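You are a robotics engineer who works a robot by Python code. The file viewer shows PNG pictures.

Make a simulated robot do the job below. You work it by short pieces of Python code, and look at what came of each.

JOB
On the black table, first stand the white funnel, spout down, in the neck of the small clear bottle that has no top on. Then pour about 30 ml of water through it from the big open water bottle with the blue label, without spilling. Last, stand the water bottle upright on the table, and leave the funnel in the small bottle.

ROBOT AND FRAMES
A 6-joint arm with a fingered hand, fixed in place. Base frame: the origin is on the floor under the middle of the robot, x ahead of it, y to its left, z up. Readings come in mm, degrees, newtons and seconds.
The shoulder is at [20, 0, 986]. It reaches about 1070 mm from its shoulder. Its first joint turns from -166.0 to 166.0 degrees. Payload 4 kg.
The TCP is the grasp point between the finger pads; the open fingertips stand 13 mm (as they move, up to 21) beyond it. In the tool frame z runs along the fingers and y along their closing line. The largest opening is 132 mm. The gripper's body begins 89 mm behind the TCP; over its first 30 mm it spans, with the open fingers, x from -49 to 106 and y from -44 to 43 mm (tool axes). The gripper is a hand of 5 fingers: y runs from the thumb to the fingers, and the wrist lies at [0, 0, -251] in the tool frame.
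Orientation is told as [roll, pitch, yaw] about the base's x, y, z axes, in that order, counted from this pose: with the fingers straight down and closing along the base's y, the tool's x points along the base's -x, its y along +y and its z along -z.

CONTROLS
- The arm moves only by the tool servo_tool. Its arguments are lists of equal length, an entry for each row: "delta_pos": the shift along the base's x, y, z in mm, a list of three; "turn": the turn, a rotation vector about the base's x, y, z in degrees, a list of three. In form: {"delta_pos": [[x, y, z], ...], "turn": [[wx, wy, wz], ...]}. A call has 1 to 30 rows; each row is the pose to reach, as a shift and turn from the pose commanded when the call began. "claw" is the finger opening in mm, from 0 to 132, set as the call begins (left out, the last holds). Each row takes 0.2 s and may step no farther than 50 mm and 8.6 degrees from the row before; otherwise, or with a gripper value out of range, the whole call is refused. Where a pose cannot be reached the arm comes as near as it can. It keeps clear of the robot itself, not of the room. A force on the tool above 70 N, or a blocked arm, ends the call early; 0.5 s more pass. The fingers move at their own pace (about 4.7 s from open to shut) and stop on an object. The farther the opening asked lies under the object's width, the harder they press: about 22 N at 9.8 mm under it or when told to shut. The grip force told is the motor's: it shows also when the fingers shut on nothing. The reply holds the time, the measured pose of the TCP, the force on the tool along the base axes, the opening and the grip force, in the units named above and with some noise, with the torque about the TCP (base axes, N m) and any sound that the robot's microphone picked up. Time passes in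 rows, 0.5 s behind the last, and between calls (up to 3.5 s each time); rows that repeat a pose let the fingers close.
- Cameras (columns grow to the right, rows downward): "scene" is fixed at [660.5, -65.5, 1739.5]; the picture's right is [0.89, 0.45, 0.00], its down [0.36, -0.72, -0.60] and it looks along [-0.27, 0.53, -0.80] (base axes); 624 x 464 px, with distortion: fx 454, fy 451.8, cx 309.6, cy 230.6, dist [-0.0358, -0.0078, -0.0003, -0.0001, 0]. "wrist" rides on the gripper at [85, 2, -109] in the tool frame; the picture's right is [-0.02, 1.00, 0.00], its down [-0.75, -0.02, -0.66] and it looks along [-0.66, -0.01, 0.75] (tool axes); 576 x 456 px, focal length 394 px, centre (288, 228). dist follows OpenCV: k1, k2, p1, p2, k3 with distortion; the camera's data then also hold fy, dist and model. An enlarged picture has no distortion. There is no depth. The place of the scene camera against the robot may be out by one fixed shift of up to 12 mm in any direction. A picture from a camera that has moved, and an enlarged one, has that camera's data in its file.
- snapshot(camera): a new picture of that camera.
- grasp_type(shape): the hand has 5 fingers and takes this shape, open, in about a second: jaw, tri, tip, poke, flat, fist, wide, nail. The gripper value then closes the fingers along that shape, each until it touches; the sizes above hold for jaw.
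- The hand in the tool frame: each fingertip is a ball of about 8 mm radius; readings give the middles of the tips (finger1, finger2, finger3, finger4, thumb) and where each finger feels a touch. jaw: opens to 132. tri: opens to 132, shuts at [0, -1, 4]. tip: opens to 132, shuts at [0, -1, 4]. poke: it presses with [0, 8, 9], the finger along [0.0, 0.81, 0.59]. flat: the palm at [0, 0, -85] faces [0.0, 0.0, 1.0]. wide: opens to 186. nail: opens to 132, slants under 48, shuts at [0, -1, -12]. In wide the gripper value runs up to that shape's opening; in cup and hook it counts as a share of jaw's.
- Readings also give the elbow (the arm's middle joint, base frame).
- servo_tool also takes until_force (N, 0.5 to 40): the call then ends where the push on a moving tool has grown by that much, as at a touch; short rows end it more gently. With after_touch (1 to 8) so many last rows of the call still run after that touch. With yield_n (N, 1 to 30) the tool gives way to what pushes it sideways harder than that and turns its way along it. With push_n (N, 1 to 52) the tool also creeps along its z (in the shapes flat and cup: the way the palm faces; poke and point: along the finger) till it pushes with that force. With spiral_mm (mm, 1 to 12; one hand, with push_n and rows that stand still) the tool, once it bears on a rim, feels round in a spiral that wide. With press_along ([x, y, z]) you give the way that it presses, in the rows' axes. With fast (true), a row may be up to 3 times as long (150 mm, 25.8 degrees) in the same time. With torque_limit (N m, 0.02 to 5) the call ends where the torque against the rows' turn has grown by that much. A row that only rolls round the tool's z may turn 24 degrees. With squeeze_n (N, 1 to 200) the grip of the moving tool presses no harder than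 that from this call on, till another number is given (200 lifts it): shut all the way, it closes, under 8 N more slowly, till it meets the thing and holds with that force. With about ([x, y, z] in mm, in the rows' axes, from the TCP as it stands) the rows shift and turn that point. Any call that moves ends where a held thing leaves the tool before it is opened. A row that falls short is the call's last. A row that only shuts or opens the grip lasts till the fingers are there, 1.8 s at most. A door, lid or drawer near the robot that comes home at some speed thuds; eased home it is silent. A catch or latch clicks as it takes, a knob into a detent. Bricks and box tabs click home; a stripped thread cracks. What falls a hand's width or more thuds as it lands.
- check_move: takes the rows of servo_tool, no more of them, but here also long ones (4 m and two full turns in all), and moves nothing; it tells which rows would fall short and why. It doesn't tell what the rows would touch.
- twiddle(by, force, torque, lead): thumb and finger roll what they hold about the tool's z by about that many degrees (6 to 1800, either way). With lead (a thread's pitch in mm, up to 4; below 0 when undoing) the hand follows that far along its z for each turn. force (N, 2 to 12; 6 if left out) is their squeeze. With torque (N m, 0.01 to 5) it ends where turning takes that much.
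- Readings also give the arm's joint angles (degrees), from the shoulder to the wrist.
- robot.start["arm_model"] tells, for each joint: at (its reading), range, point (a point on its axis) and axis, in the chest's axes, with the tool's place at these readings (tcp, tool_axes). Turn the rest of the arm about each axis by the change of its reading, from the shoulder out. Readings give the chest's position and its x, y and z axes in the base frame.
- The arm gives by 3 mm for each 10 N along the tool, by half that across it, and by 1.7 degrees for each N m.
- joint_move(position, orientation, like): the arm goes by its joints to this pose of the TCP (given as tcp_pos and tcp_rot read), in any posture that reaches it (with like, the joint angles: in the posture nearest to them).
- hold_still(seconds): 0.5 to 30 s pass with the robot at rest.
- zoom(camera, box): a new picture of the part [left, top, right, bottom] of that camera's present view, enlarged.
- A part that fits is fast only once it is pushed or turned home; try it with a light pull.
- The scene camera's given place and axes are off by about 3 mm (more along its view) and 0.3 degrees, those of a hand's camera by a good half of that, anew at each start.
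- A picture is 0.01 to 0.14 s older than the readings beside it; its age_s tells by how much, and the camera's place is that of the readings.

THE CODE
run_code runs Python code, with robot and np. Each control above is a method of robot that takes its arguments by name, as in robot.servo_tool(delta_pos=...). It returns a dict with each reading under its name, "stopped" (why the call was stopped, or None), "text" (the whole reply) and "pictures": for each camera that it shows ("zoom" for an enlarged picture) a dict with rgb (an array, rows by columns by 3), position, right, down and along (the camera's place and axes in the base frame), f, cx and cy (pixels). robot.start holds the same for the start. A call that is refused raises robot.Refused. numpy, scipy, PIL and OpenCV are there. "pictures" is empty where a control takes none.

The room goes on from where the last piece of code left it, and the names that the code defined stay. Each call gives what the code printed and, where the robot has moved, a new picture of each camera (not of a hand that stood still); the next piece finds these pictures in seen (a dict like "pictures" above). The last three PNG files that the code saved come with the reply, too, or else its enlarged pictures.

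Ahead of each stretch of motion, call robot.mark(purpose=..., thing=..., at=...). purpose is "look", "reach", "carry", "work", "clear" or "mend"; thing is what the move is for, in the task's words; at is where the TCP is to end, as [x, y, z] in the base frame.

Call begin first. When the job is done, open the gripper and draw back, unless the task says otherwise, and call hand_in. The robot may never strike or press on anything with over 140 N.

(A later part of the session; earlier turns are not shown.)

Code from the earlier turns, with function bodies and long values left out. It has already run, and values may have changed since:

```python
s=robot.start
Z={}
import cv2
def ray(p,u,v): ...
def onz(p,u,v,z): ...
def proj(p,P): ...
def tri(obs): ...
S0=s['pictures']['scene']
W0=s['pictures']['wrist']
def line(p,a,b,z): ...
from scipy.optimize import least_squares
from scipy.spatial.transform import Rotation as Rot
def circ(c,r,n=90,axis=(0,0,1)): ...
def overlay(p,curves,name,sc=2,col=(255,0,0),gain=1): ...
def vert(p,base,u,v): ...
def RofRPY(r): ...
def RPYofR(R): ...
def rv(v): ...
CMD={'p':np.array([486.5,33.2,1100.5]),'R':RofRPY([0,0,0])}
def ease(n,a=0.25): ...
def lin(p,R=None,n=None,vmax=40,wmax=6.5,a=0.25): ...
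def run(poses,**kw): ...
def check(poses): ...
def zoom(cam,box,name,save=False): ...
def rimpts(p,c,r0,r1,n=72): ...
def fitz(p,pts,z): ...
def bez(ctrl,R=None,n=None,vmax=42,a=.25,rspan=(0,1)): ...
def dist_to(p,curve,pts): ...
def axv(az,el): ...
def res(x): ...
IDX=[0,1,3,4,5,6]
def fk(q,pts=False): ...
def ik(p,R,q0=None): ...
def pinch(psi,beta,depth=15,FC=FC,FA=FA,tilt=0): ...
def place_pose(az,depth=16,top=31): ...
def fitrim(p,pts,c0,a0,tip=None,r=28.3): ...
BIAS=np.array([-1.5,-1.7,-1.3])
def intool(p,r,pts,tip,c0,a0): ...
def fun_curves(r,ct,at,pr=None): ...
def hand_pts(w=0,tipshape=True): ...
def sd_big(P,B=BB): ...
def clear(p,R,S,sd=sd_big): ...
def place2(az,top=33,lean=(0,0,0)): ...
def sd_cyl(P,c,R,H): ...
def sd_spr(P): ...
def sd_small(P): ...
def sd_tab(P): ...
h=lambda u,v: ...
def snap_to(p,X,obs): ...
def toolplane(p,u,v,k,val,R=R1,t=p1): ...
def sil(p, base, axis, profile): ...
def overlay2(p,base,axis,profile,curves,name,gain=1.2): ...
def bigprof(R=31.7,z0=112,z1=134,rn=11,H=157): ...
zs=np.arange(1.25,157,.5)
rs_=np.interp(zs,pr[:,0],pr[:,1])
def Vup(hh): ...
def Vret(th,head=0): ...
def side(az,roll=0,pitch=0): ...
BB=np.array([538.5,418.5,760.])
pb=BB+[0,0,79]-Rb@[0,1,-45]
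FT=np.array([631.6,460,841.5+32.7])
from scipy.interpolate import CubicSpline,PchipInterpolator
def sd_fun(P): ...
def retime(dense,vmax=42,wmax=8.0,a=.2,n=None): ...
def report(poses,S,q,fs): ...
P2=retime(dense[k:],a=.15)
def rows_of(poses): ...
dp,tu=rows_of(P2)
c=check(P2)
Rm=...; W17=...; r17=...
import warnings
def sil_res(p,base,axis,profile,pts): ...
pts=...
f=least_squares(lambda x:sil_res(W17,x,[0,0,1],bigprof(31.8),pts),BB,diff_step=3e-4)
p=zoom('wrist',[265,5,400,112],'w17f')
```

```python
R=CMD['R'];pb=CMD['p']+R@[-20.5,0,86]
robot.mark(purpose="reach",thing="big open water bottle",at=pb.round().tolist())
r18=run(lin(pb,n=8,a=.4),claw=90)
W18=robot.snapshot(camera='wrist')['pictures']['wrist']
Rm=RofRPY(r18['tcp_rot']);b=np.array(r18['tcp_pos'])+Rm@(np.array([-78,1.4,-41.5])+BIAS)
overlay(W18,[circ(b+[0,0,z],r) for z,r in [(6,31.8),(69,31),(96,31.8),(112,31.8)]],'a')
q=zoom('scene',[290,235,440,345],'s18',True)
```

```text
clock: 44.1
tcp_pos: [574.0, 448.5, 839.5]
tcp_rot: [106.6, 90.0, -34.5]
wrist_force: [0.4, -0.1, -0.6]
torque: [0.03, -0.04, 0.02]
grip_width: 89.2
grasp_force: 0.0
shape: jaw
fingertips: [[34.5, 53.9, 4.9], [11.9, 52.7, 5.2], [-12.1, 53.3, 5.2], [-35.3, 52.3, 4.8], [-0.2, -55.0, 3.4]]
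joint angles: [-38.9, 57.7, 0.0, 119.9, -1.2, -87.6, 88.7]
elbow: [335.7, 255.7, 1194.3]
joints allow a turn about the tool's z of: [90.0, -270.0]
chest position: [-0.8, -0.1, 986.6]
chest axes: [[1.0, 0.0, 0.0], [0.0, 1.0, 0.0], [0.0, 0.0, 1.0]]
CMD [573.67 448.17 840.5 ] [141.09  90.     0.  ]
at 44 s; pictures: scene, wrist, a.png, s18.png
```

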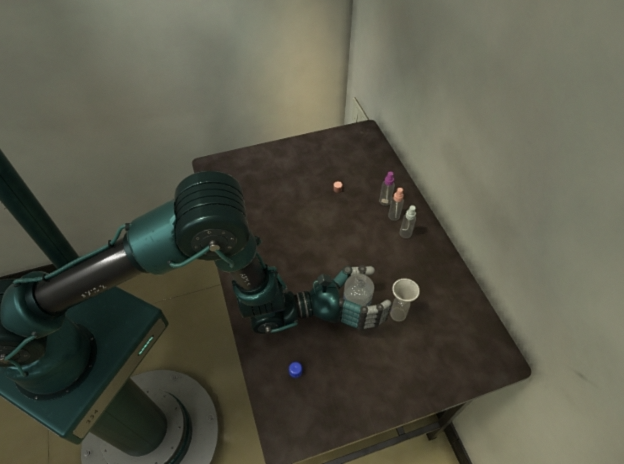

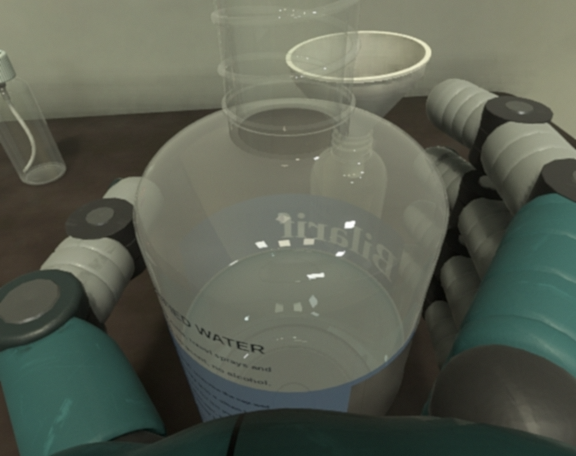

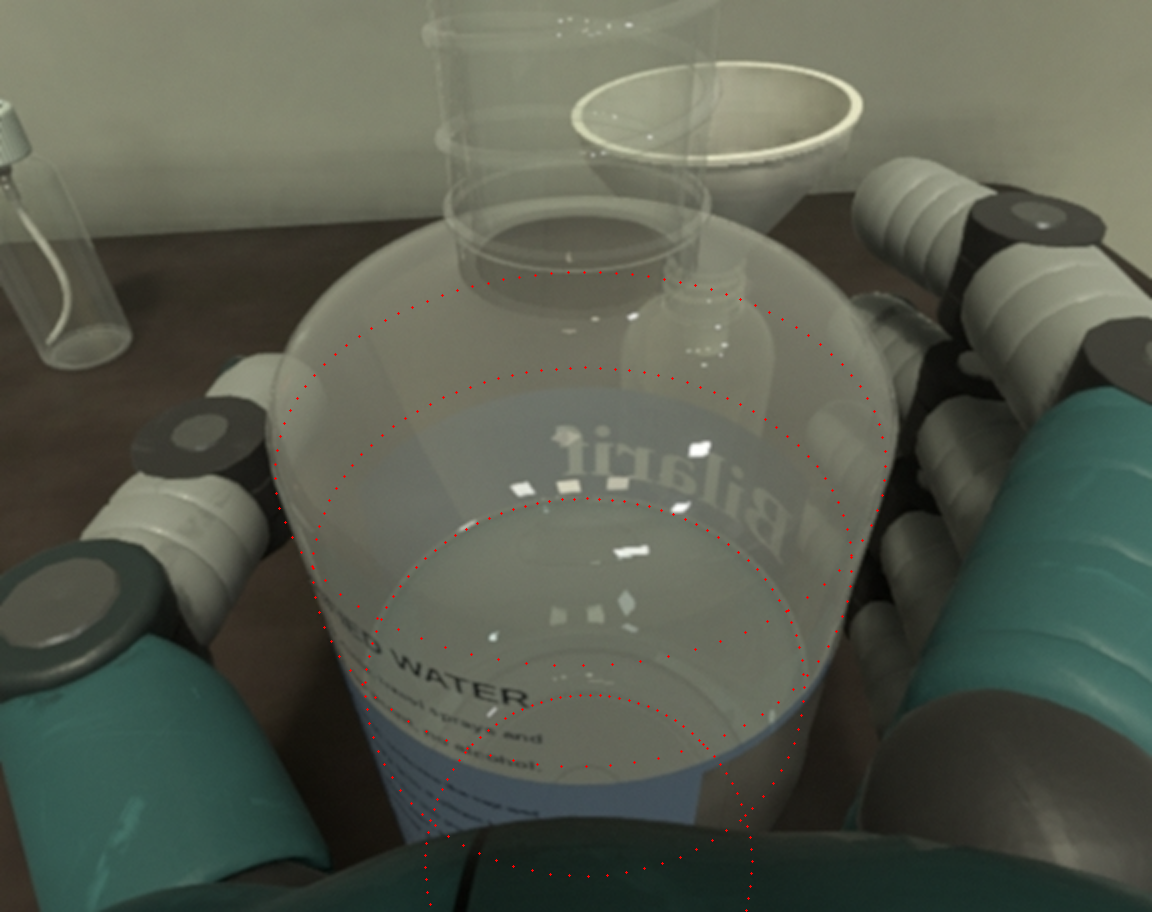

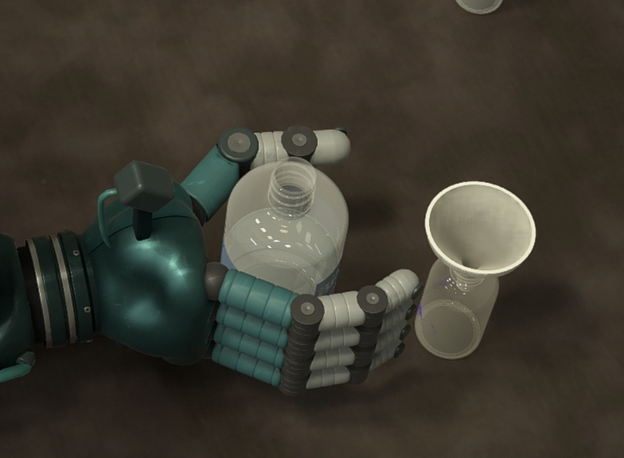

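```python
cF,aF,e=fitrim(W18,np.array([h(*a) for a in [(572,117),(863,104),(740,62),(700,162),(615,78),(830,76)]]),FT,[0,0,1])
print(cF-Rm@BIAS,aF,e,(cF-r18['tcp_pos'])@Rm-BIAS)
FTOOL=(cF-r18['tcp_pos'])@Rm-BIAS;print('funnel in command frame',CMD['p']+CMD['R']@FTOOL)
robot.mark(purpose="reach",thing="big open water bottle",at=pb.round().tolist())
r19=run([(CMD['p'],CMD['R'])]*12,claw=8,squeeze_n=16)
W19=robot.snapshot(camera='wrist')['pictures']['wrist']
q=zoom('scene',[290,235,440,345],'s19',True)
```

```text
[634.55 460.63 875.31] [-0.04  0.03  1.  ] [0.05 0.08 0.36 0.06 0.19 0.28] [35.81 28.59 54.74]
funnel in command frame [634.22 460.3  876.31]
clock: 48.5
tcp_pos: [574.1, 448.6, 839.7]
tcp_rot: [109.5, 89.9, -31.5]
wrist_force: [0.2, -1.0, 0.0]
mean force: [0.19, -0.2, 0.05]
torque: [0.05, -0.03, 0.02]
grip_width: 18.9
grasp_force: 16.0
shape: jaw
fingertips: [[34.7, 10.4, 4.0], [13.0, 9.9, 3.5], [-12.3, 10.5, 4.3], [-34.8, 10.9, 4.8], [0.2, -19.4, 1.0]]
touch: [[35.0, 29.0, -30.8], [12.3, 29.6, -30.4], [-11.2, 29.2, -30.6], [-34.8, 28.1, -31.6], [0.1, -29.2, -28.6]]
joint angles: [-38.9, 57.6, 0.0, 119.9, -0.9, -87.6, 89.0]
elbow: [335.7, 255.7, 1194.3]
joints allow a turn about the tool's z of: [90.0, -270.0]
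chest position: [-0.8, -0.1, 986.6]
chest axes: [[1.0, 0.0, 0.0], [0.0, 1.0, 0.0], [0.0, 0.0, 1.0]]
CMD [573.67 448.17 840.5 ] [141.09  90.     0.  ]
at 48 s; pictures: scene, wrist, s19.png
```

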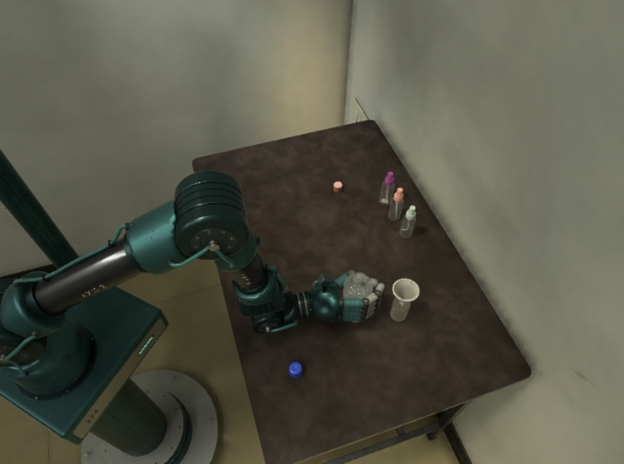

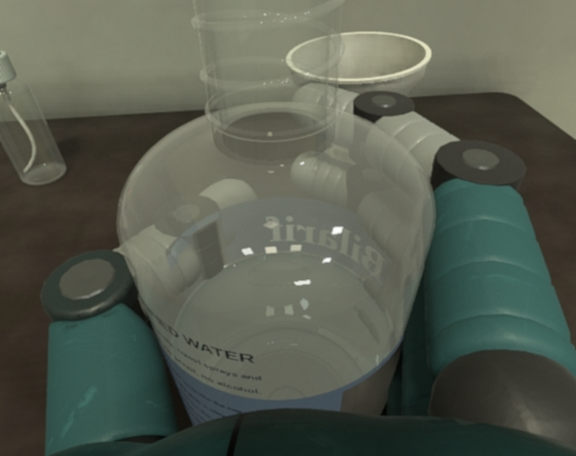

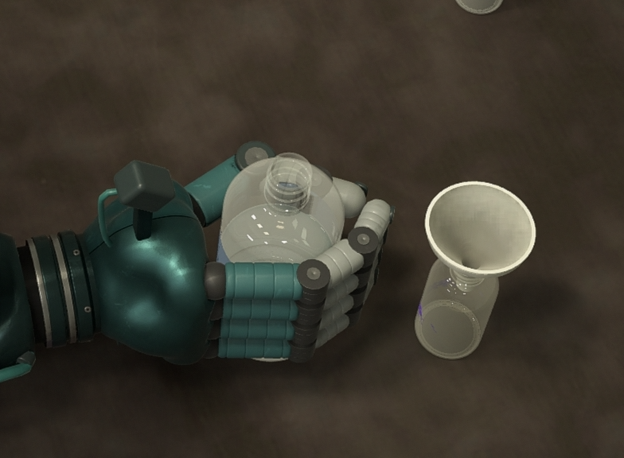

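```python
Rm=RofRPY(r19['tcp_rot']);tm=np.array(r19['tcp_pos'])
BP=bigprof(31.8,z0=112,z1=131)
pts=np.array([(117,222),(436,222),(141,312),(411,322),(190,418),(381,412)])
f=least_squares(lambda x:sil_res(W19,tm+Rm@[-80,x[0]-100,x[1]-100],Rm[:,0],BP,pts),[97,55],diff_step=3e-3);print(f.x-100-BIAS[1:],f.fun)
b=tm+Rm@[-80,*(f.x-100)]
overlay2(W19,b,Rm[:,0],BP,[circ(b+Rm[:,0]*z,r) for z,r in [(69,31),(131,11),(136.5,12)]],'a')
m=onz(Z['s19'],288.5,171,917);m0=onz(Z['s18'],293.5,177,917);print(m,m0,(m-m0)@Rm)
```

```text
[ -1.11 -43.82] [-0.21 -0.34 -0.29 -0.15  0.37  0.36]
[534.96 419.63 917.  ] [538.61 417.51 917.  ] [ 0.01 -3.94 -1.5 ]
at 48 s; pictures: a.png
```

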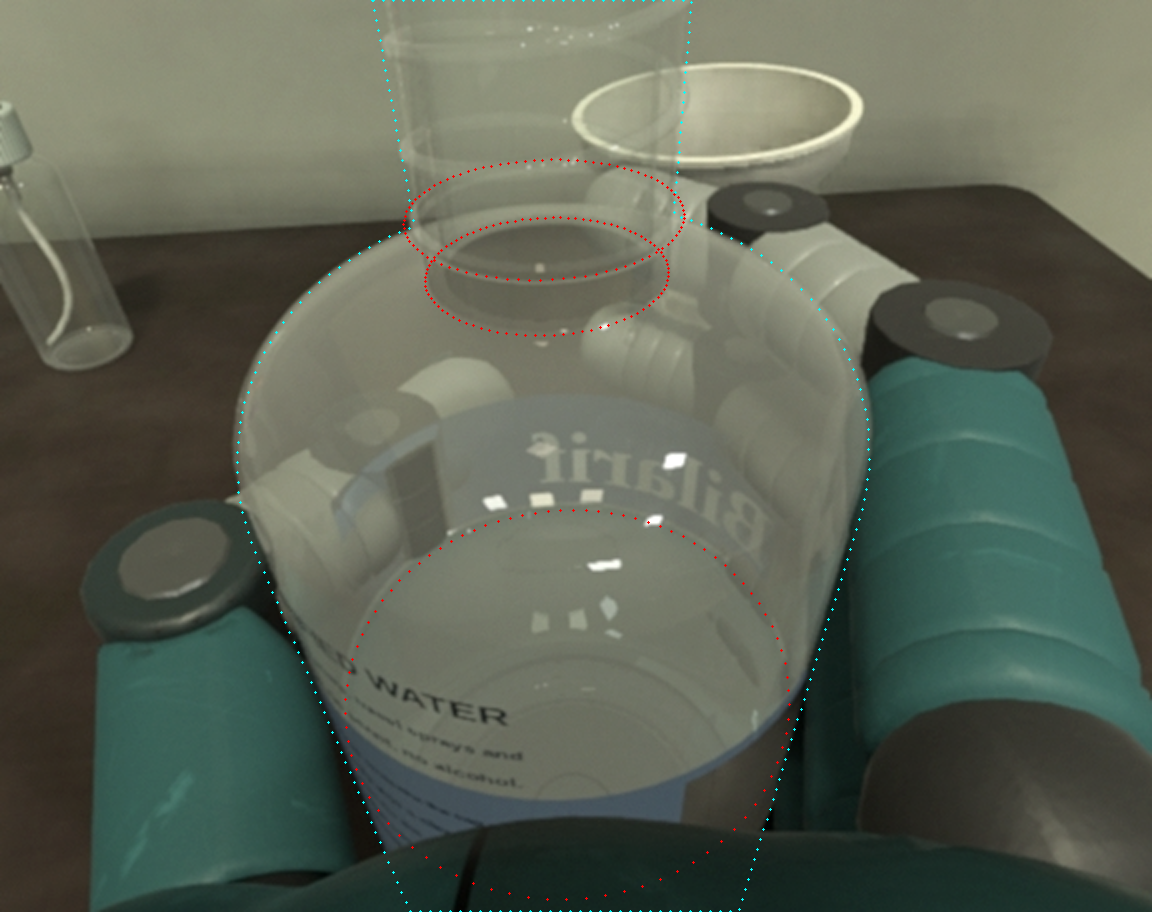

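```python
FT=np.array([633,460,875.5]);BT=np.array([-78.5,-1.1,-43.8]);BA=np.array([1.,0,0])
def bottle_pts():
    Q=np.array(BP[:-1]+[(133,12.3),(157,12)]);Q=np.vstack([np.linspace(Q[i],Q[i+1],8) for i in range(len(Q)-1)])
    P=np.vstack([circ(BT+BA*z,r,24,BA) for z,r in Q]);return np.c_[P,np.zeros(len(P))]
AZP,PIT=52,17
def pour_pose(tilt,back=9,up=12,lat=0):
    # bottle axis 'tilt' from vertical, toward azimuth AZP-90; hand pitched about the bottle axis
    R=side(AZP,tilt,PIT);a=R@BA;d=a*[1,1,0];d/=np.linalg.norm(d)
    dn=np.array([0,0,-1.]);dn-=a*(a@dn);dn/=np.linalg.norm(dn)
    lip=FT-back*d+[0,0,up]+lat*axv(AZP,0)
    return lip-dn*11-R@(BT+157*BA),R
BS=bottle_pts();HS=hand_pts(19,False)
qs,_=ik(CMD['p'],CMD['R'],np.array(r19['joint angles'])[IDX])
ql,_=ik(CMD['p']+[-2,0,22],CMD['R'],qs)
q=np.array([-40,50,106,-13,-50,150])
for t,bk,up in [(50,35,45),(60,24,33),(70,15,22),(76,11,16),(80,9,13),(83,9,12),(87,9,11),(92,9,10)]:
    p,R=pour_pose(t,bk,up);q,e=ik(p,R,q);print(t,p.round(),q.round(),round(e,1),clear(p,R,BS,sd_fun),clear(p,R,HS,sd_fun)[0],clear(p,R,HS,sd_small)[0],clear(p,R,np.vstack([HS,BS]),sd_tab)[0])
print(qs,ql)
```

```text
50 [585. 550. 868.] [-47.  51. 108.  11. -55. 150.] 0.0 (np.float64(24.0), array([ 42.,  28., -38.])) 11.9 39.7 46.2
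60 [587. 549. 867.] [-45.  50. 108.   2. -53. 151.] 0.0 (np.float64(16.5), array([ 46.,  25., -38.])) 11.7 33.1 54.4
70 [589. 547. 868.] [-42.  50. 108.  -6. -51. 153.] 0.0 (np.float64(10.3), array([ 49.,  21., -39.])) 12.7 28.3 61.4
76 [590. 546. 870.] [-40.  49. 107. -11. -50. 155.] 0.0 (np.float64(7.6), array([ 51.,  18., -40.])) 14.2 26.8 65.9
80 [591. 546. 872.] [-39.  49. 107. -14. -48. 156.] 0.0 (np.float64(6.4), array([ 51.,  17., -40.])) 14.8 26.9 70.2
83 [590. 546. 875.] [-39.  49. 107. -16. -48. 157.] 0.0 (np.float64(7.1), array([ 51.,  17., -40.])) 15.7 29.0 74.9
87 [590. 546. 880.] [-38.  49. 107. -19. -46. 159.] 0.0 (np.float64(7.9), array([ 51.,  17., -40.])) 16.9 31.8 81.6
92 [590. 547. 885.] [-37.  48. 107. -22. -45. 162.] 0.0 (np.float64(9.0), array([ 51.,  17., -40.])) 18.1 35.5 88.1
[-38.86  57.57 120.01  -0.95 -87.58  89.05] [-38.72  54.66 121.36  -2.55 -86.02  87.46]
at 48 s; pictures: none, as the robot has not moved
```

```python
pE,RE=pour_pose(68,17,24);qE,_=ik(pE,RE,np.array([-42,50,108,-5,-51,153]))
K=np.array([qs,[-39.2,54.2,121.3,-0.8,-85.4,89.2],[-43.6,51.8,119.3,0,-78,101],[-45,50.5,113,0,-63,126],qE])
sp=PchipInterpolator([0,.15,.42,.7,1],K)
dense=[fk(sp(t)) for t in np.linspace(0,1,200)]
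P3=retime(dense,vmax=15,wmax=5,a=.3)
A=np.vstack([HS,BS])
q=report(P3,A,qs,(sd_fun,sd_small,sd_spr,sd_tab))
check(P3);
```

```text
[574. 448. 842.] [-39.  57. 120.  -1. -87.  89.] 0.0 [11.7, 18.3, 196.9, 3.6]
[573. 448. 847.] [-39.  57. 120.  -1. -87.  89.] 0.0 [13.0, 18.7, 197.0, 8.4]
[572. 448. 855.] [-39.  56. 121.  -1. -87.  89.] 0.0 [13.8, 19.3, 196.6, 16.1]
[571. 451. 865.] [-39.  54. 121.  -1. -86.  89.] 0.0 [12.7, 19.7, 194.4, 26.3]
[567. 460. 871.] [-40.  53. 121.  -1. -84.  90.] 0.0 [14.3, 22.3, 185.1, 32.2]
[561. 472. 873.] [-41.  53. 121.  -0. -83.  93.] 0.0 [19.3, 29.6, 174.0, 34.3]
[555. 485. 875.] [-42.  52. 120.  -0. -81.  95.] 0.0 [26.5, 40.0, 162.6, 35.4]
[549. 497. 875.] [-43.  52. 120.  -0. -79.  99.] 0.0 [34.5, 51.6, 151.7, 35.7]
[547. 507. 874.] [-44.  52. 119.   0. -77. 103.] 0.0 [38.6, 59.4, 142.5, 35.0]
[549. 515. 873.] [-44.  51. 118.   0. -74. 108.] 0.0 [38.9, 61.5, 134.2, 34.2]
[551. 523. 871.] [-45.  51. 117.   0. -71. 112.] 0.0 [35.8, 62.7, 126.4, 33.8]
[554. 530. 869.] [-45.  51. 115.   0. -68. 117.] 0.0 [32.5, 61.9, 119.3, 34.1]
[557. 536. 868.] [-45.  51. 114.   0. -65. 121.] 0.0 [29.6, 59.4, 113.0, 35.0]
[560. 540. 867.] [-45.  50. 113.   0. -63. 126.] 0.0 [26.5, 55.9, 108.1, 36.6]
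[564. 543. 867.] [-45.  50. 112.  -0. -61. 131.] 0.0 [23.4, 51.6, 104.8, 39.1]
[568. 546. 866.] [-45.  50. 111.  -1. -59. 135.] 0.0 [20.8, 47.5, 102.7, 42.2]
[572. 547. 866.] [-44.  50. 110.  -1. -57. 139.] 0.0 [18.7, 43.6, 101.6, 46.0]
[576. 548. 866.] [-44.  50. 110.  -2. -55. 143.] 0.0 [17.1, 39.9, 101.5, 50.1]
[580. 548. 867.] [-44.  50. 109.  -3. -54. 146.] 0.0 [15.9, 36.4, 102.2, 54.3]
[584. 548. 867.] [-43.  50. 108.  -4. -53. 149.] 0.0 [14.5, 33.4, 100.2, 57.8]
[586. 548. 867.] [-43.  50. 108.  -4. -52. 151.] 0.0 [13.6, 31.2, 98.5, 58.9]
[588. 548. 867.] [-43.  50. 108.  -4. -52. 152.] 0.0 [12.4, 29.8, 97.5, 59.8]
[589. 547. 867.] [-43.  50. 108.  -5. -52. 153.] 0.0 [11.8, 29.3, 97.2, 60.0]
every row is in reach
fingertips at the last pose, as now bent (base frame): [[618.0, 525.0, 870.0], [601.0, 538.0, 861.0], [584.0, 551.0, 852.0], [567.0, 565.0, 844.0], [588.0, 556.0, 884.0]]
at 48 s; pictures: scene, wrist
```

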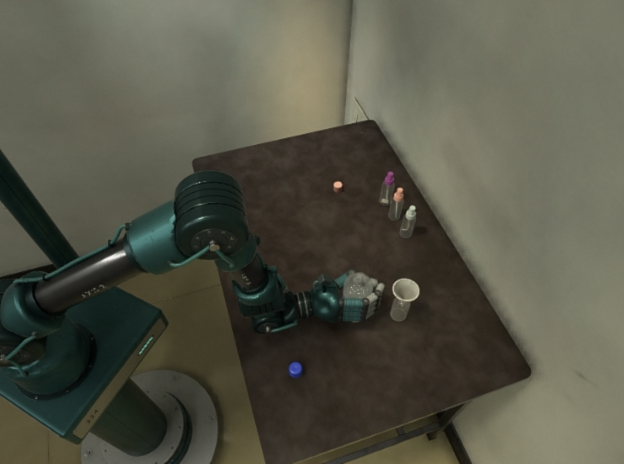

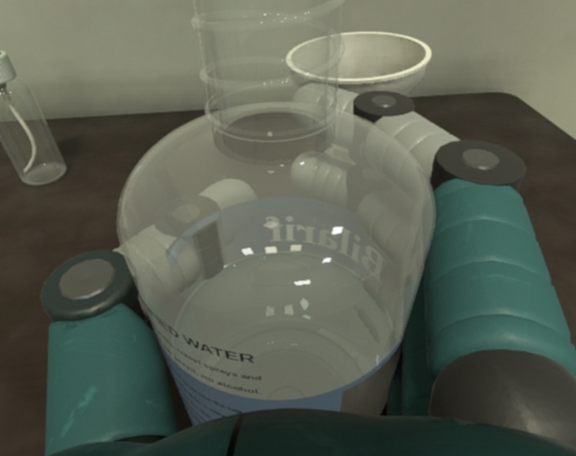

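```python
pE,RE=pour_pose(58,24,36);qE,_=ik(pE,RE,np.array([-42,50,108,-5,-51,153]))
K=np.array([qs,[-39.2,54.2,121.3,-0.8,-85.4,89.2],[-43.6,51.8,119.3,0,-78,101],[-45,50.3,113,0,-63,126],qE])
sp=PchipInterpolator([0,.15,.42,.72,1],K)
dense=[fk(sp(t)) for t in np.linspace(0,1,200)]
P3=retime(dense,vmax=15,wmax=5,a=.3)
print(min(clear(p,R,A,sd_fun)[0] for p,R in P3))
robot.mark(purpose="carry",thing="big open water bottle",at=pE.round().tolist())
r20=run(P3)
def bottle_curves(pos,R,off=np.zeros(3)):
    return [circ(pos+off+R@(BT+BA*z),r,40,R@BA) for z,r in [(157,11.5),(136.5,12),(112,31.8),(6,31.8)]]
q=zoom('scene',[345,215,465,330],'s20')
overlay(q,bottle_curves(CMD['p'],CMD['R'])+[circ(FT,28.3)],'a')
W20=robot.snapshot(camera='wrist')['pictures']['wrist']
Rm=RofRPY(r20['tcp_rot'])
overlay(W20,bottle_curves(np.array(r20['tcp_pos']),Rm,Rm@BIAS),'b')
```

```text
9.7
clock: 52.8
tcp_pos: [588.9, 546.0, 867.7]
tcp_rot: [-72.9, 32.0, 142.0]
wrist_force: [0.3, 0.1, -2.0]
torque: [0.04, -0.14, 0.01]
grip_width: 18.9
grasp_force: 16.0
shape: jaw
fingertips: [[34.7, 10.4, 4.0], [13.0, 9.9, 3.5], [-12.3, 10.5, 4.3], [-34.8, 10.9, 4.8], [0.2, -19.4, 1.0]]
touch: [[34.3, 27.9, -31.0], [11.9, 29.0, -31.1], [-11.5, 28.4, -30.6], [-35.1, 29.3, -31.4], [-0.1, -29.0, -27.9]]
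joint angles: [-45.0, 50.1, 0.0, 108.0, 3.8, -53.6, 150.3]
elbow: [283.1, 264.2, 1246.3]
joints allow a turn about the tool's z of: [20.0, -320.0]
chest position: [-0.8, -0.1, 986.6]
chest axes: [[1.0, 0.0, 0.0], [0.0, 1.0, 0.0], [0.0, 0.0, 1.0]]
CMD [588.41 547.58 867.48] [-73.  32. 142.]
at 53 s; pictures: scene, wrist, a.png, b.png
```

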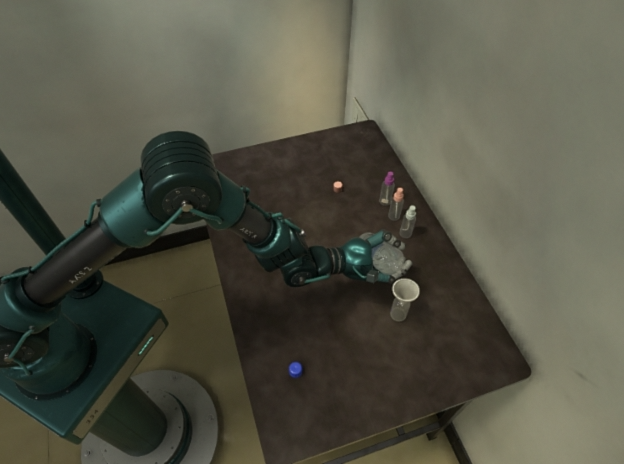

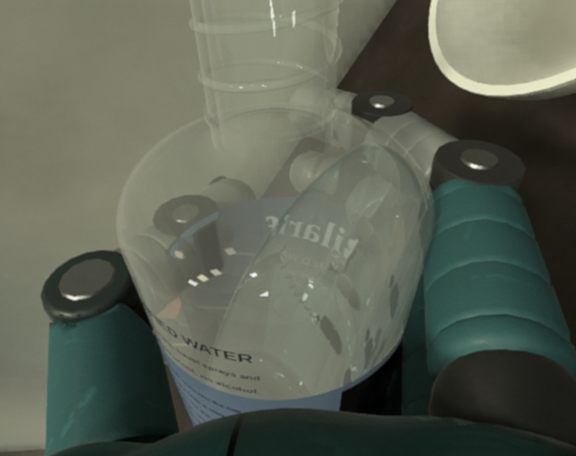

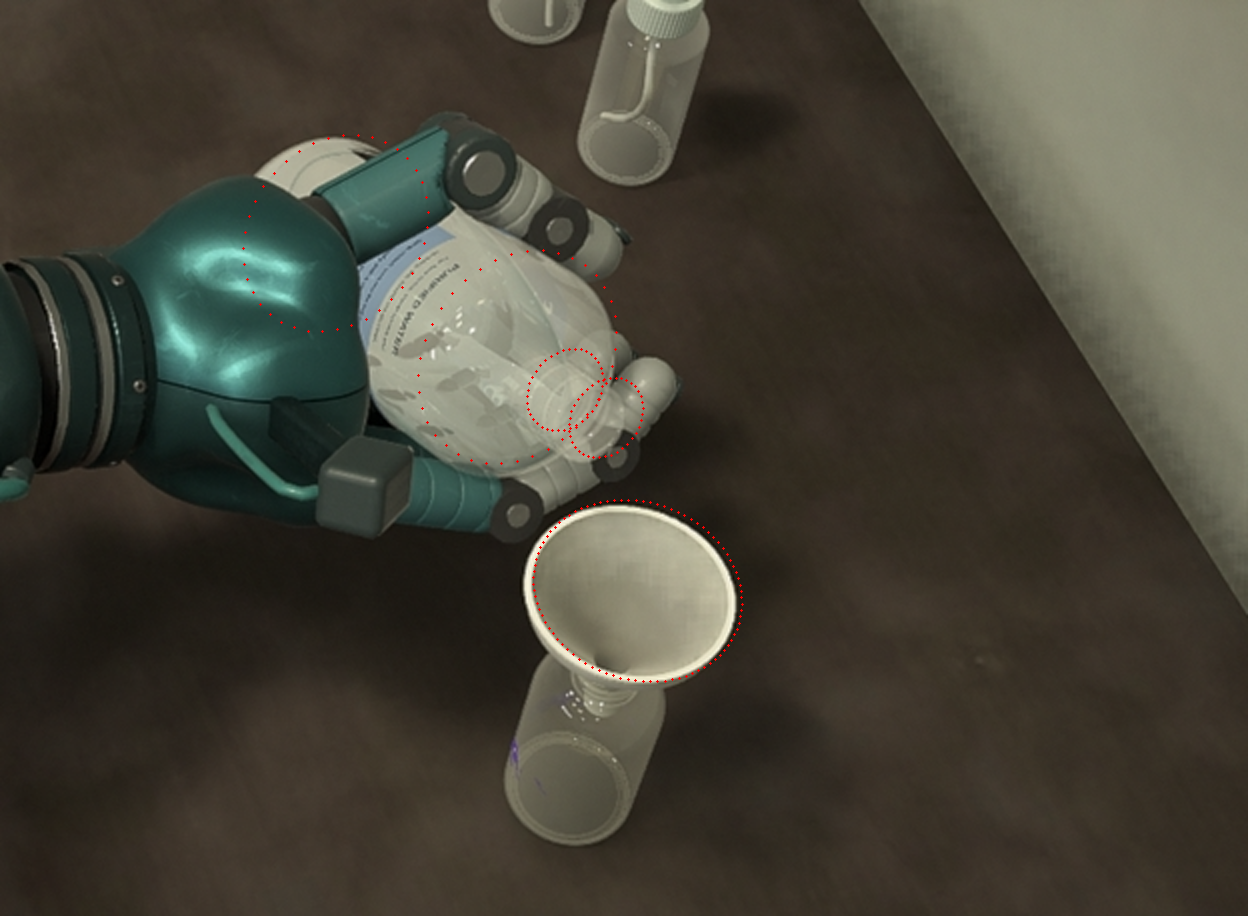

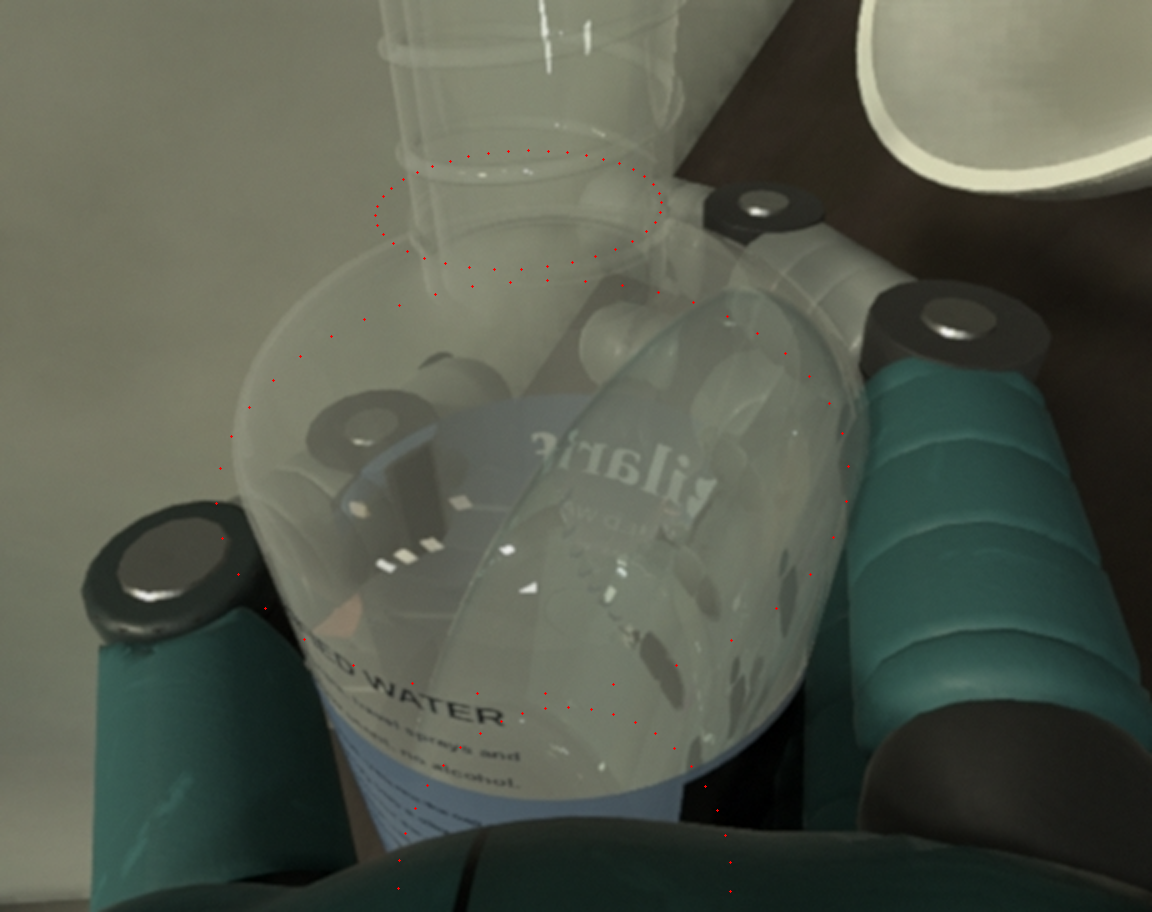

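```python
def camM(p): return np.c_[p['right'],p['down'],p['along']]
Rt0=RofRPY(s['tcp_rot']);CAMR=Rt0.T@camM(W0);CAMP=(W0['position']-s['tcp_pos'])@Rt0
def toolpose(p):
    R=camM(p)@CAMR.T;return p['position']-R@CAMP,R
t20,R20=toolpose(W20);print(CAMP,t20,RPYofR(R20),CMD['p'],RPYofR(CMD['R']))
t19,R19=toolpose(W19);BTA=(b-t19)@R19;print('apparent base',BTA,BT+BIAS)
fp=np.array([h(*a) for a in [(862,3),(856,70),(880,137),(940,180),(1020,193),(1100,181),(1150,165)]])
f=least_squares(lambda x:dist_to(W20,circ(x,28.3,300,aF),fp),cF);print('funnel',f.x,f.fun,cF)
Fapp=(f.x-t20)@R20
print('funnel in cmd frame rel. bottle',CMD['p']+CMD['R']@(Fapp-BTA+BT))
def water_curve(pos,R,base,V):
    a=R@BA;B=pos+R@base;s_=np.sqrt(1-a[2]**2);u=(np.array([0,0,1.])-a*a[2])/s_;v=np.cross(a,u)
    def vol(H):
        k=np.clip((H-zs*a[2])/s_/rs_,-1,1);return (rs_**2*(np.pi-np.arccos(k)+k*np.sqrt(1-k*k))).sum()*.5/1000
    from scipy.optimize import brentq
    H=brentq(lambda H:vol(H)-V,-60,160);uu=(H-zs*a[2])/s_;m=np.abs(uu)<rs_
    w=np.sqrt(rs_[m]**2-uu[m]**2);C=B+np.outer(zs[m],a)+np.outer(uu[m],u)
    return np.vstack([C+np.outer(w,v),C-np.outer(w,v)])[::3],H-(157*a[2]-10*s_)
wc,hd=water_curve(t20,R20,BTA,204);print(hd)
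overlay(W20,[wc,circ(f.x,28.3,90,aF)],'a')
q=zoom('scene',[375,248,435,305],'s20b')
overlay(q,bottle_curves(CMD['p'],CMD['R'])[:1]+[circ(FT,28.3)],'b')
```

```text
[  84.19    3.65 -108.9 ] [588.38 546.11 868.41] [-72.97  32.29 141.88] [588.41 547.58 867.48] [-73.  32. 142.]
apparent base [-81.    -0.13 -43.72] [-80.   -2.8 -45.1]
funnel [631.68 459.96 876.56] [0.66 0.74 0.32 0.76 0.16 0.26 0.08] [632.47 461.13 873.81]
funnel in cmd frame rel. bottle [633.35 460.69 877.3 ]
-38.59684387666457
at 53 s; pictures: a.png, b.png
```

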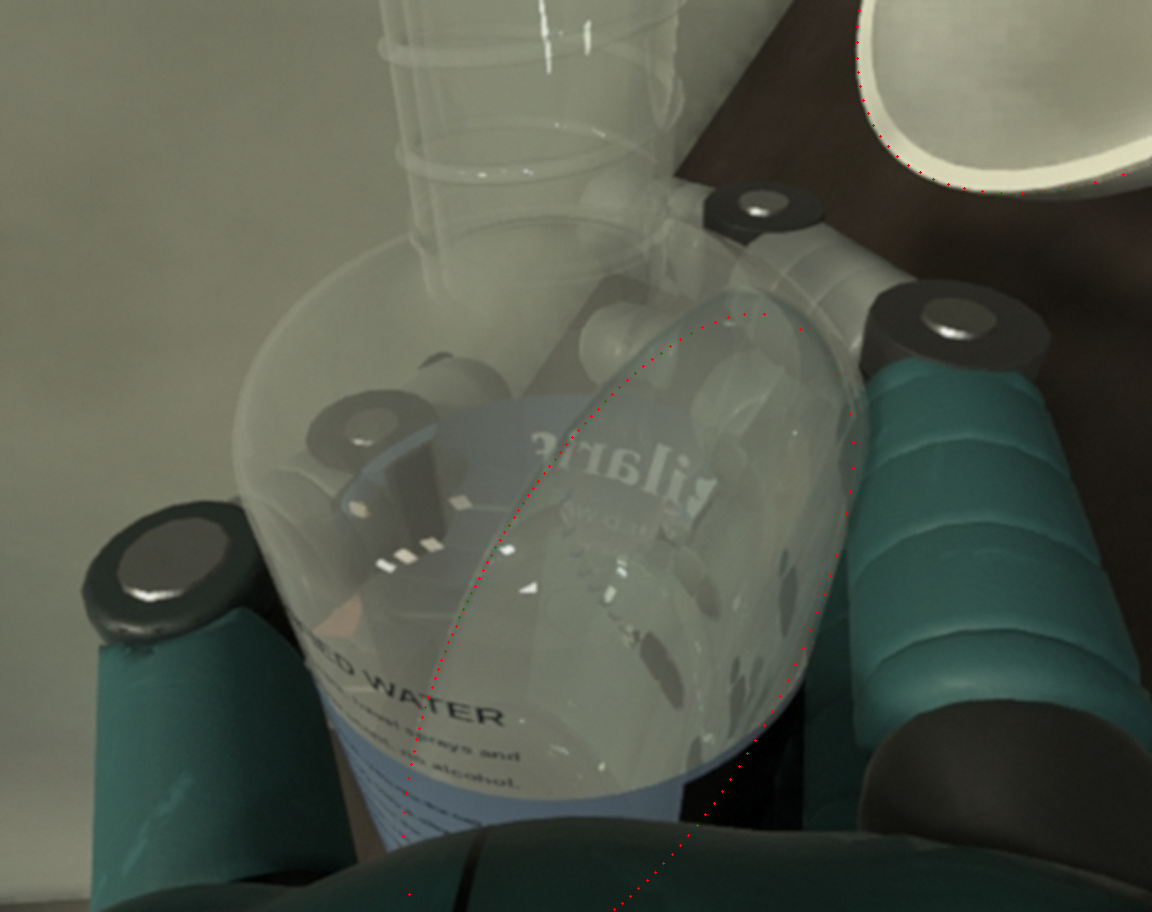

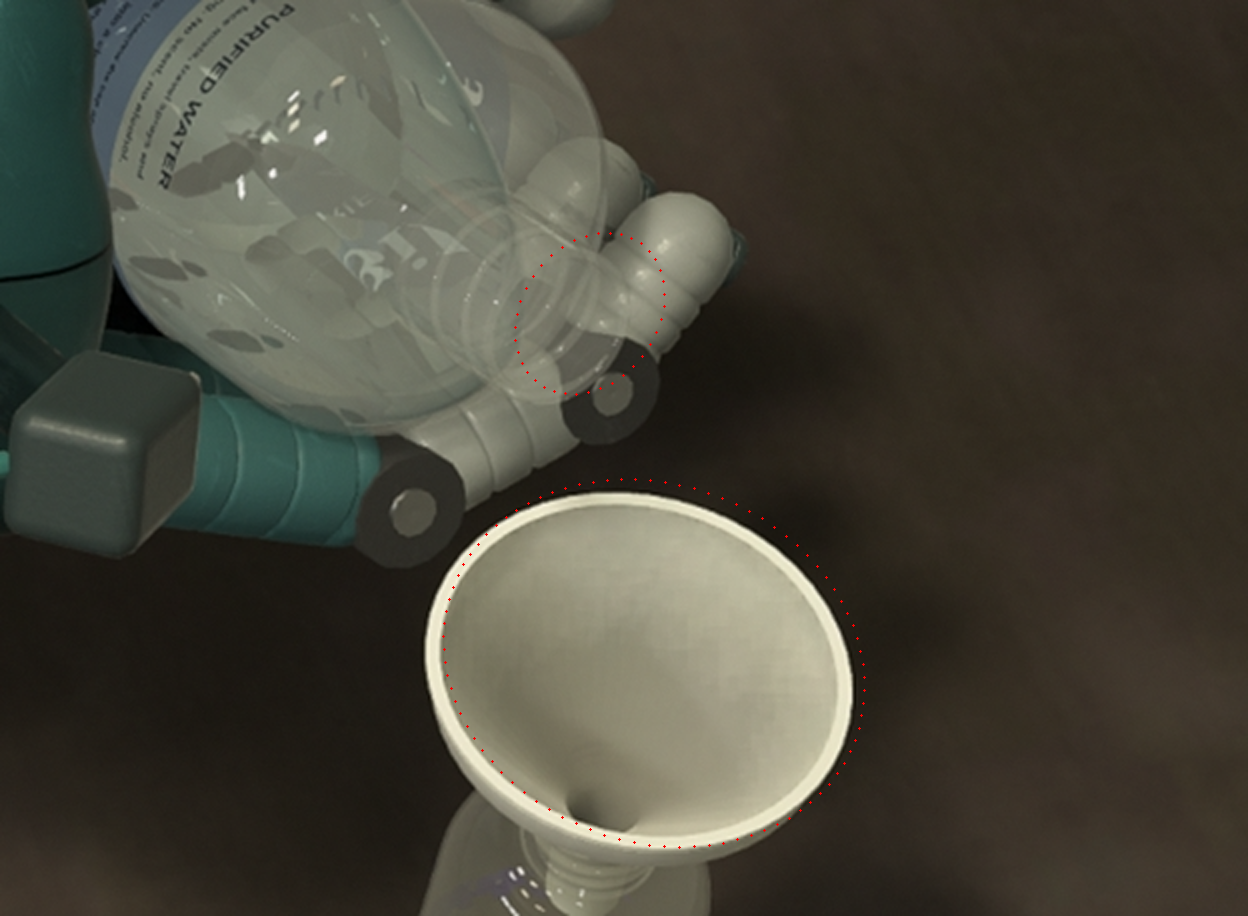

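```python
FT0=FT.copy();FT1=np.array([634.8,461.2,877.])
kn=np.array([[58,24,36],[70,15,22],[76,11,16],[80,9,13],[83,9,12],[87,9,11],[92,9,10]])
sch=PchipInterpolator(kn[:,0],kn[:,1:])
poses=[]
for t in ease(11,.45):
    FT=FT0+(FT1-FT0)*t;T=58+(79-58)*t;poses.append(pour_pose(T,*sch(T)))
TILT=79
robot.mark(purpose="work",thing="pour water through the funnel",at=poses[-1][0].round().tolist())
r21=run(poses)
def look(V,tag):
    W=robot.snapshot(camera='wrist')['pictures']['wrist'];Z['W'+tag]=W
    t,R=toolpose(W);wc,hd=water_curve(t,R,BTA,V);print('tilt',np.degrees(np.arccos(R[2,0])),'head',hd)
    overlay(W,[wc],'a')
    q=zoom('scene',[362,258,458,328],'s'+tag)
    overlay(q,[],'b',gain=1.2)
look(204,'21')
```

```text
clock: 55.3
tcp_pos: [594.5, 545.8, 872.7]
tcp_rot: [-73.1, 10.8, 141.9]
wrist_force: [0.0, 0.8, -2.3]
torque: [0.03, -0.08, 0.01]
grip_width: 18.9
grasp_force: 16.1
shape: jaw
fingertips: [[34.7, 10.4, 4.0], [13.0, 9.9, 3.5], [-12.3, 10.5, 4.3], [-34.8, 10.9, 4.8], [0.2, -19.4, 1.0]]
touch: [[34.1, 29.6, -30.9], [11.7, 28.6, -30.9], [-12.2, 28.9, -31.3], [-35.3, 30.0, -31.1], [0.1, -29.5, -28.3]]
joint angles: [-39.4, 49.2, 0.0, 106.8, -13.5, -48.3, 155.9]
elbow: [304.0, 234.7, 1251.8]
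joints allow a turn about the tool's z of: [10.0, -330.0]
chest position: [-0.8, -0.1, 986.6]
chest axes: [[1.0, 0.0, 0.0], [0.0, 1.0, 0.0], [0.0, 0.0, 1.0]]
CMD [592.84 546.73 872.78] [-73.  11. 142.]
tilt 79.10819401053939 head -5.720590846828909
at 56 s; pictures: scene, wrist, a.png, b.png
```

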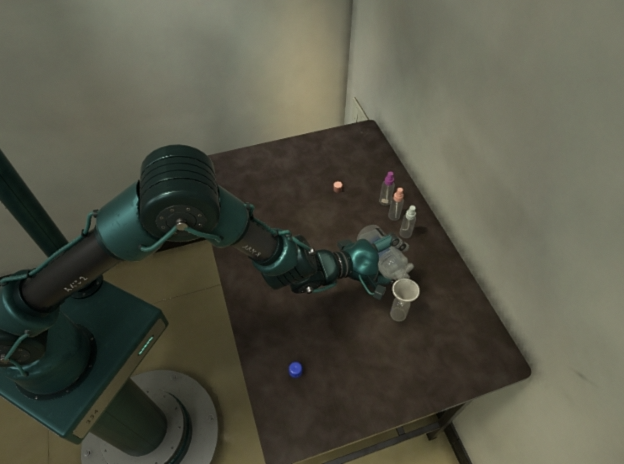

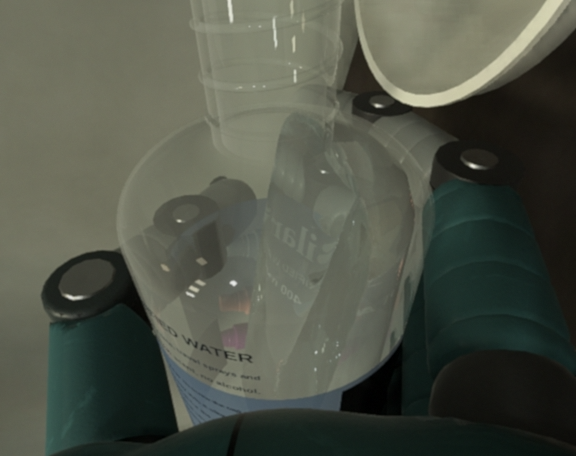

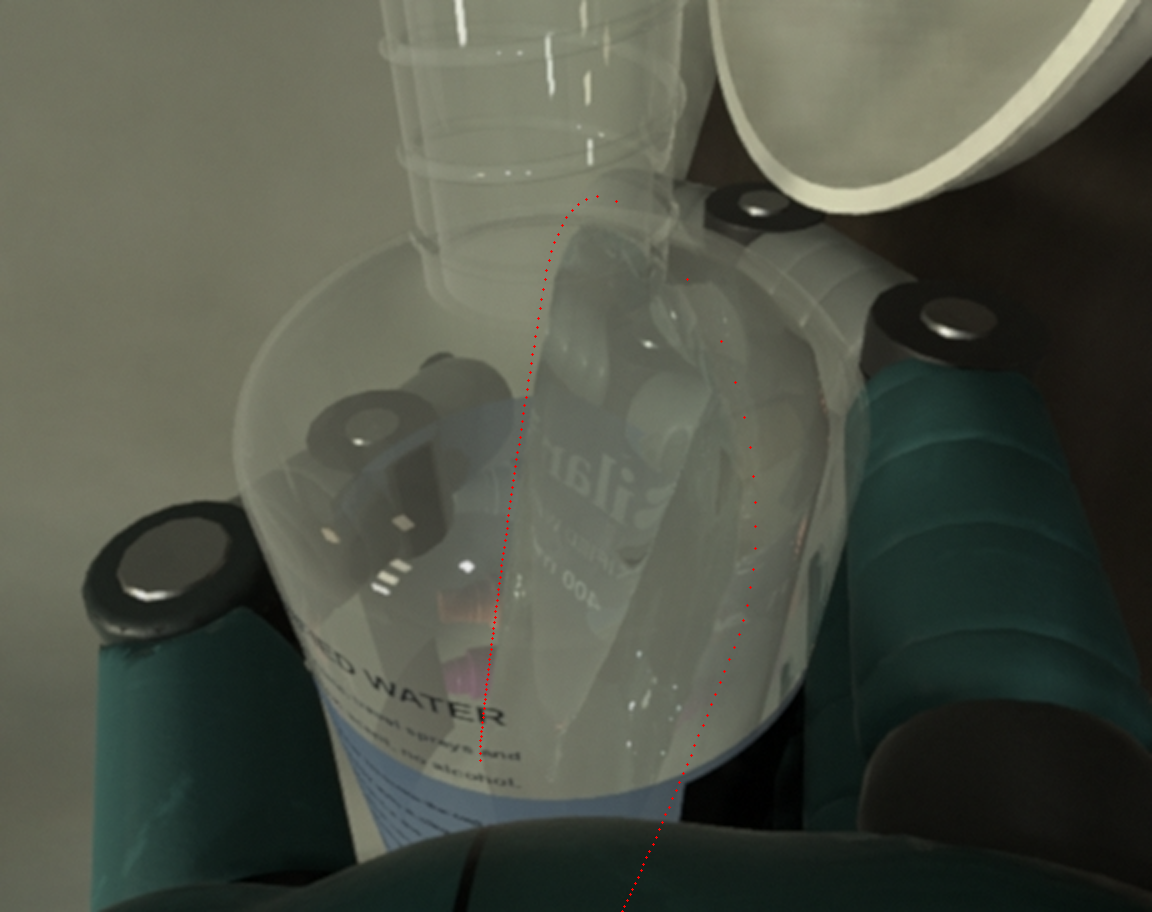

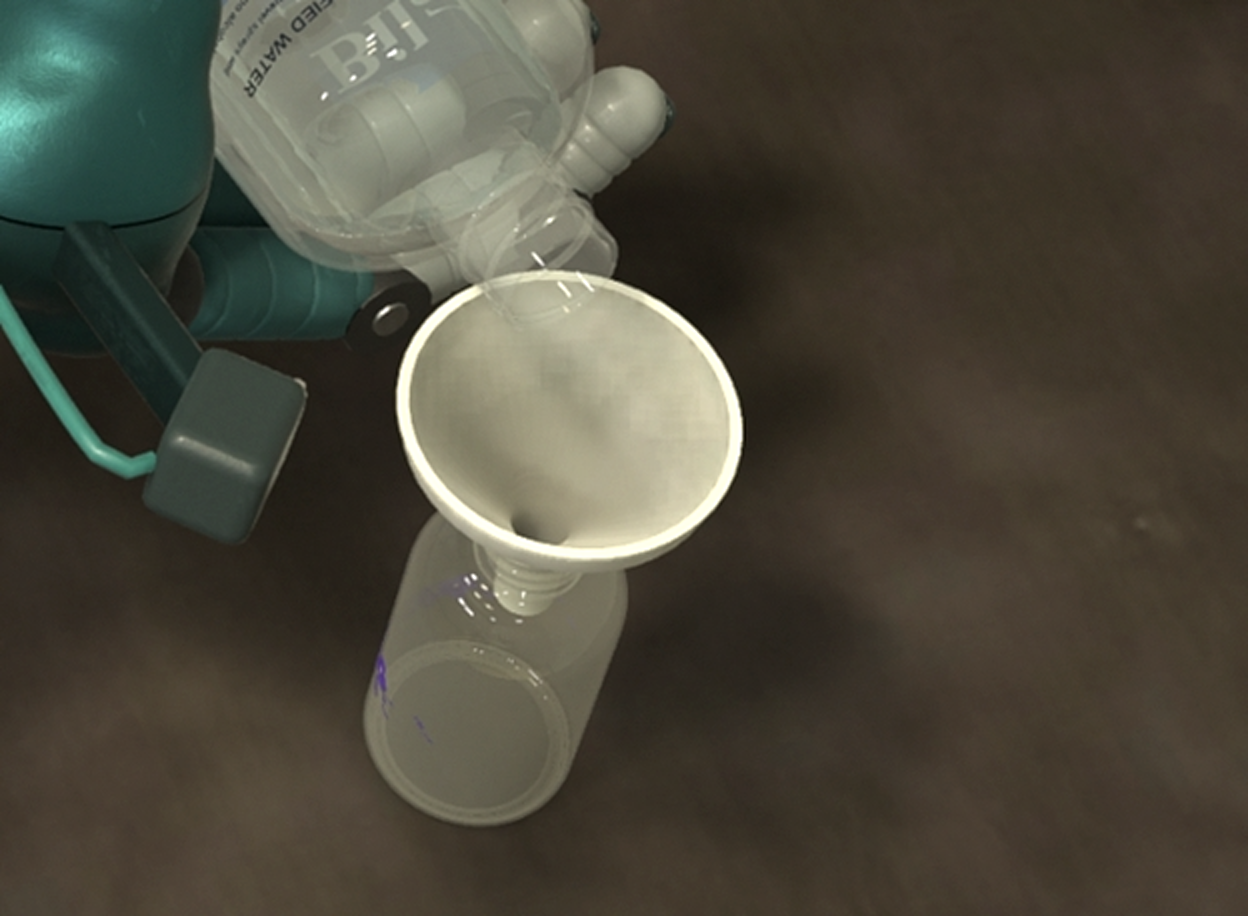

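```python
W=Z['W21'];t21,R21=toolpose(W)
fp=np.array([h(*a) for a in [(709,2),(720,85),(746,152),(790,197),(855,211),(935,185),(1010,125),(1115,3)]])
f=least_squares(lambda x:dist_to(W,circ(x,28.3,400,aF),fp),cF);print('funnel',f.x,f.fun)
a=R21@BA;dn=np.array([0,0,-1.]);dn-=a*(a@dn);dn/=np.linalg.norm(dn)
lip=t21+R21@(BTA+157*BA)+11*dn;d=lip-f.x;print('lip back,lat,up',-d@axv(AZP-90,0),d@axv(AZP,0),d[2])
q=zoom('scene',[382,266,430,302],'s21b')
cS,aS,e=fitrim(Z['s21'],np.array([h(*a) for a in [(397,400),(743,425),(550,270),(590,560),(470,288),(665,303),(440,500),(700,520)]]),FT,aF);print(cS,aS,e)
o=cS-S0['position'];o/=np.linalg.norm(o);cS=S0['position']+o*((f.x-S0['position'])@o)
overlay(q,[circ(cS,28.3,90,aF),circ(cS-f.x+t21+R21@(BTA+157*BA),11.5,50,a)],'a')
```

```text
funnel [634.22 466.74 872.67] [0.65 0.04 0.54 0.25 0.27 0.19 0.85 0.55]
lip back,lat,up 7.785833281759228 -3.6349871849704654 17.13938617105066
[631.82 454.04 881.72] [-0.07  0.03  1.  ] [0.21 0.24 0.06 0.07 0.24 0.19 0.14 0.23]
at 56 s; pictures: a.png
```

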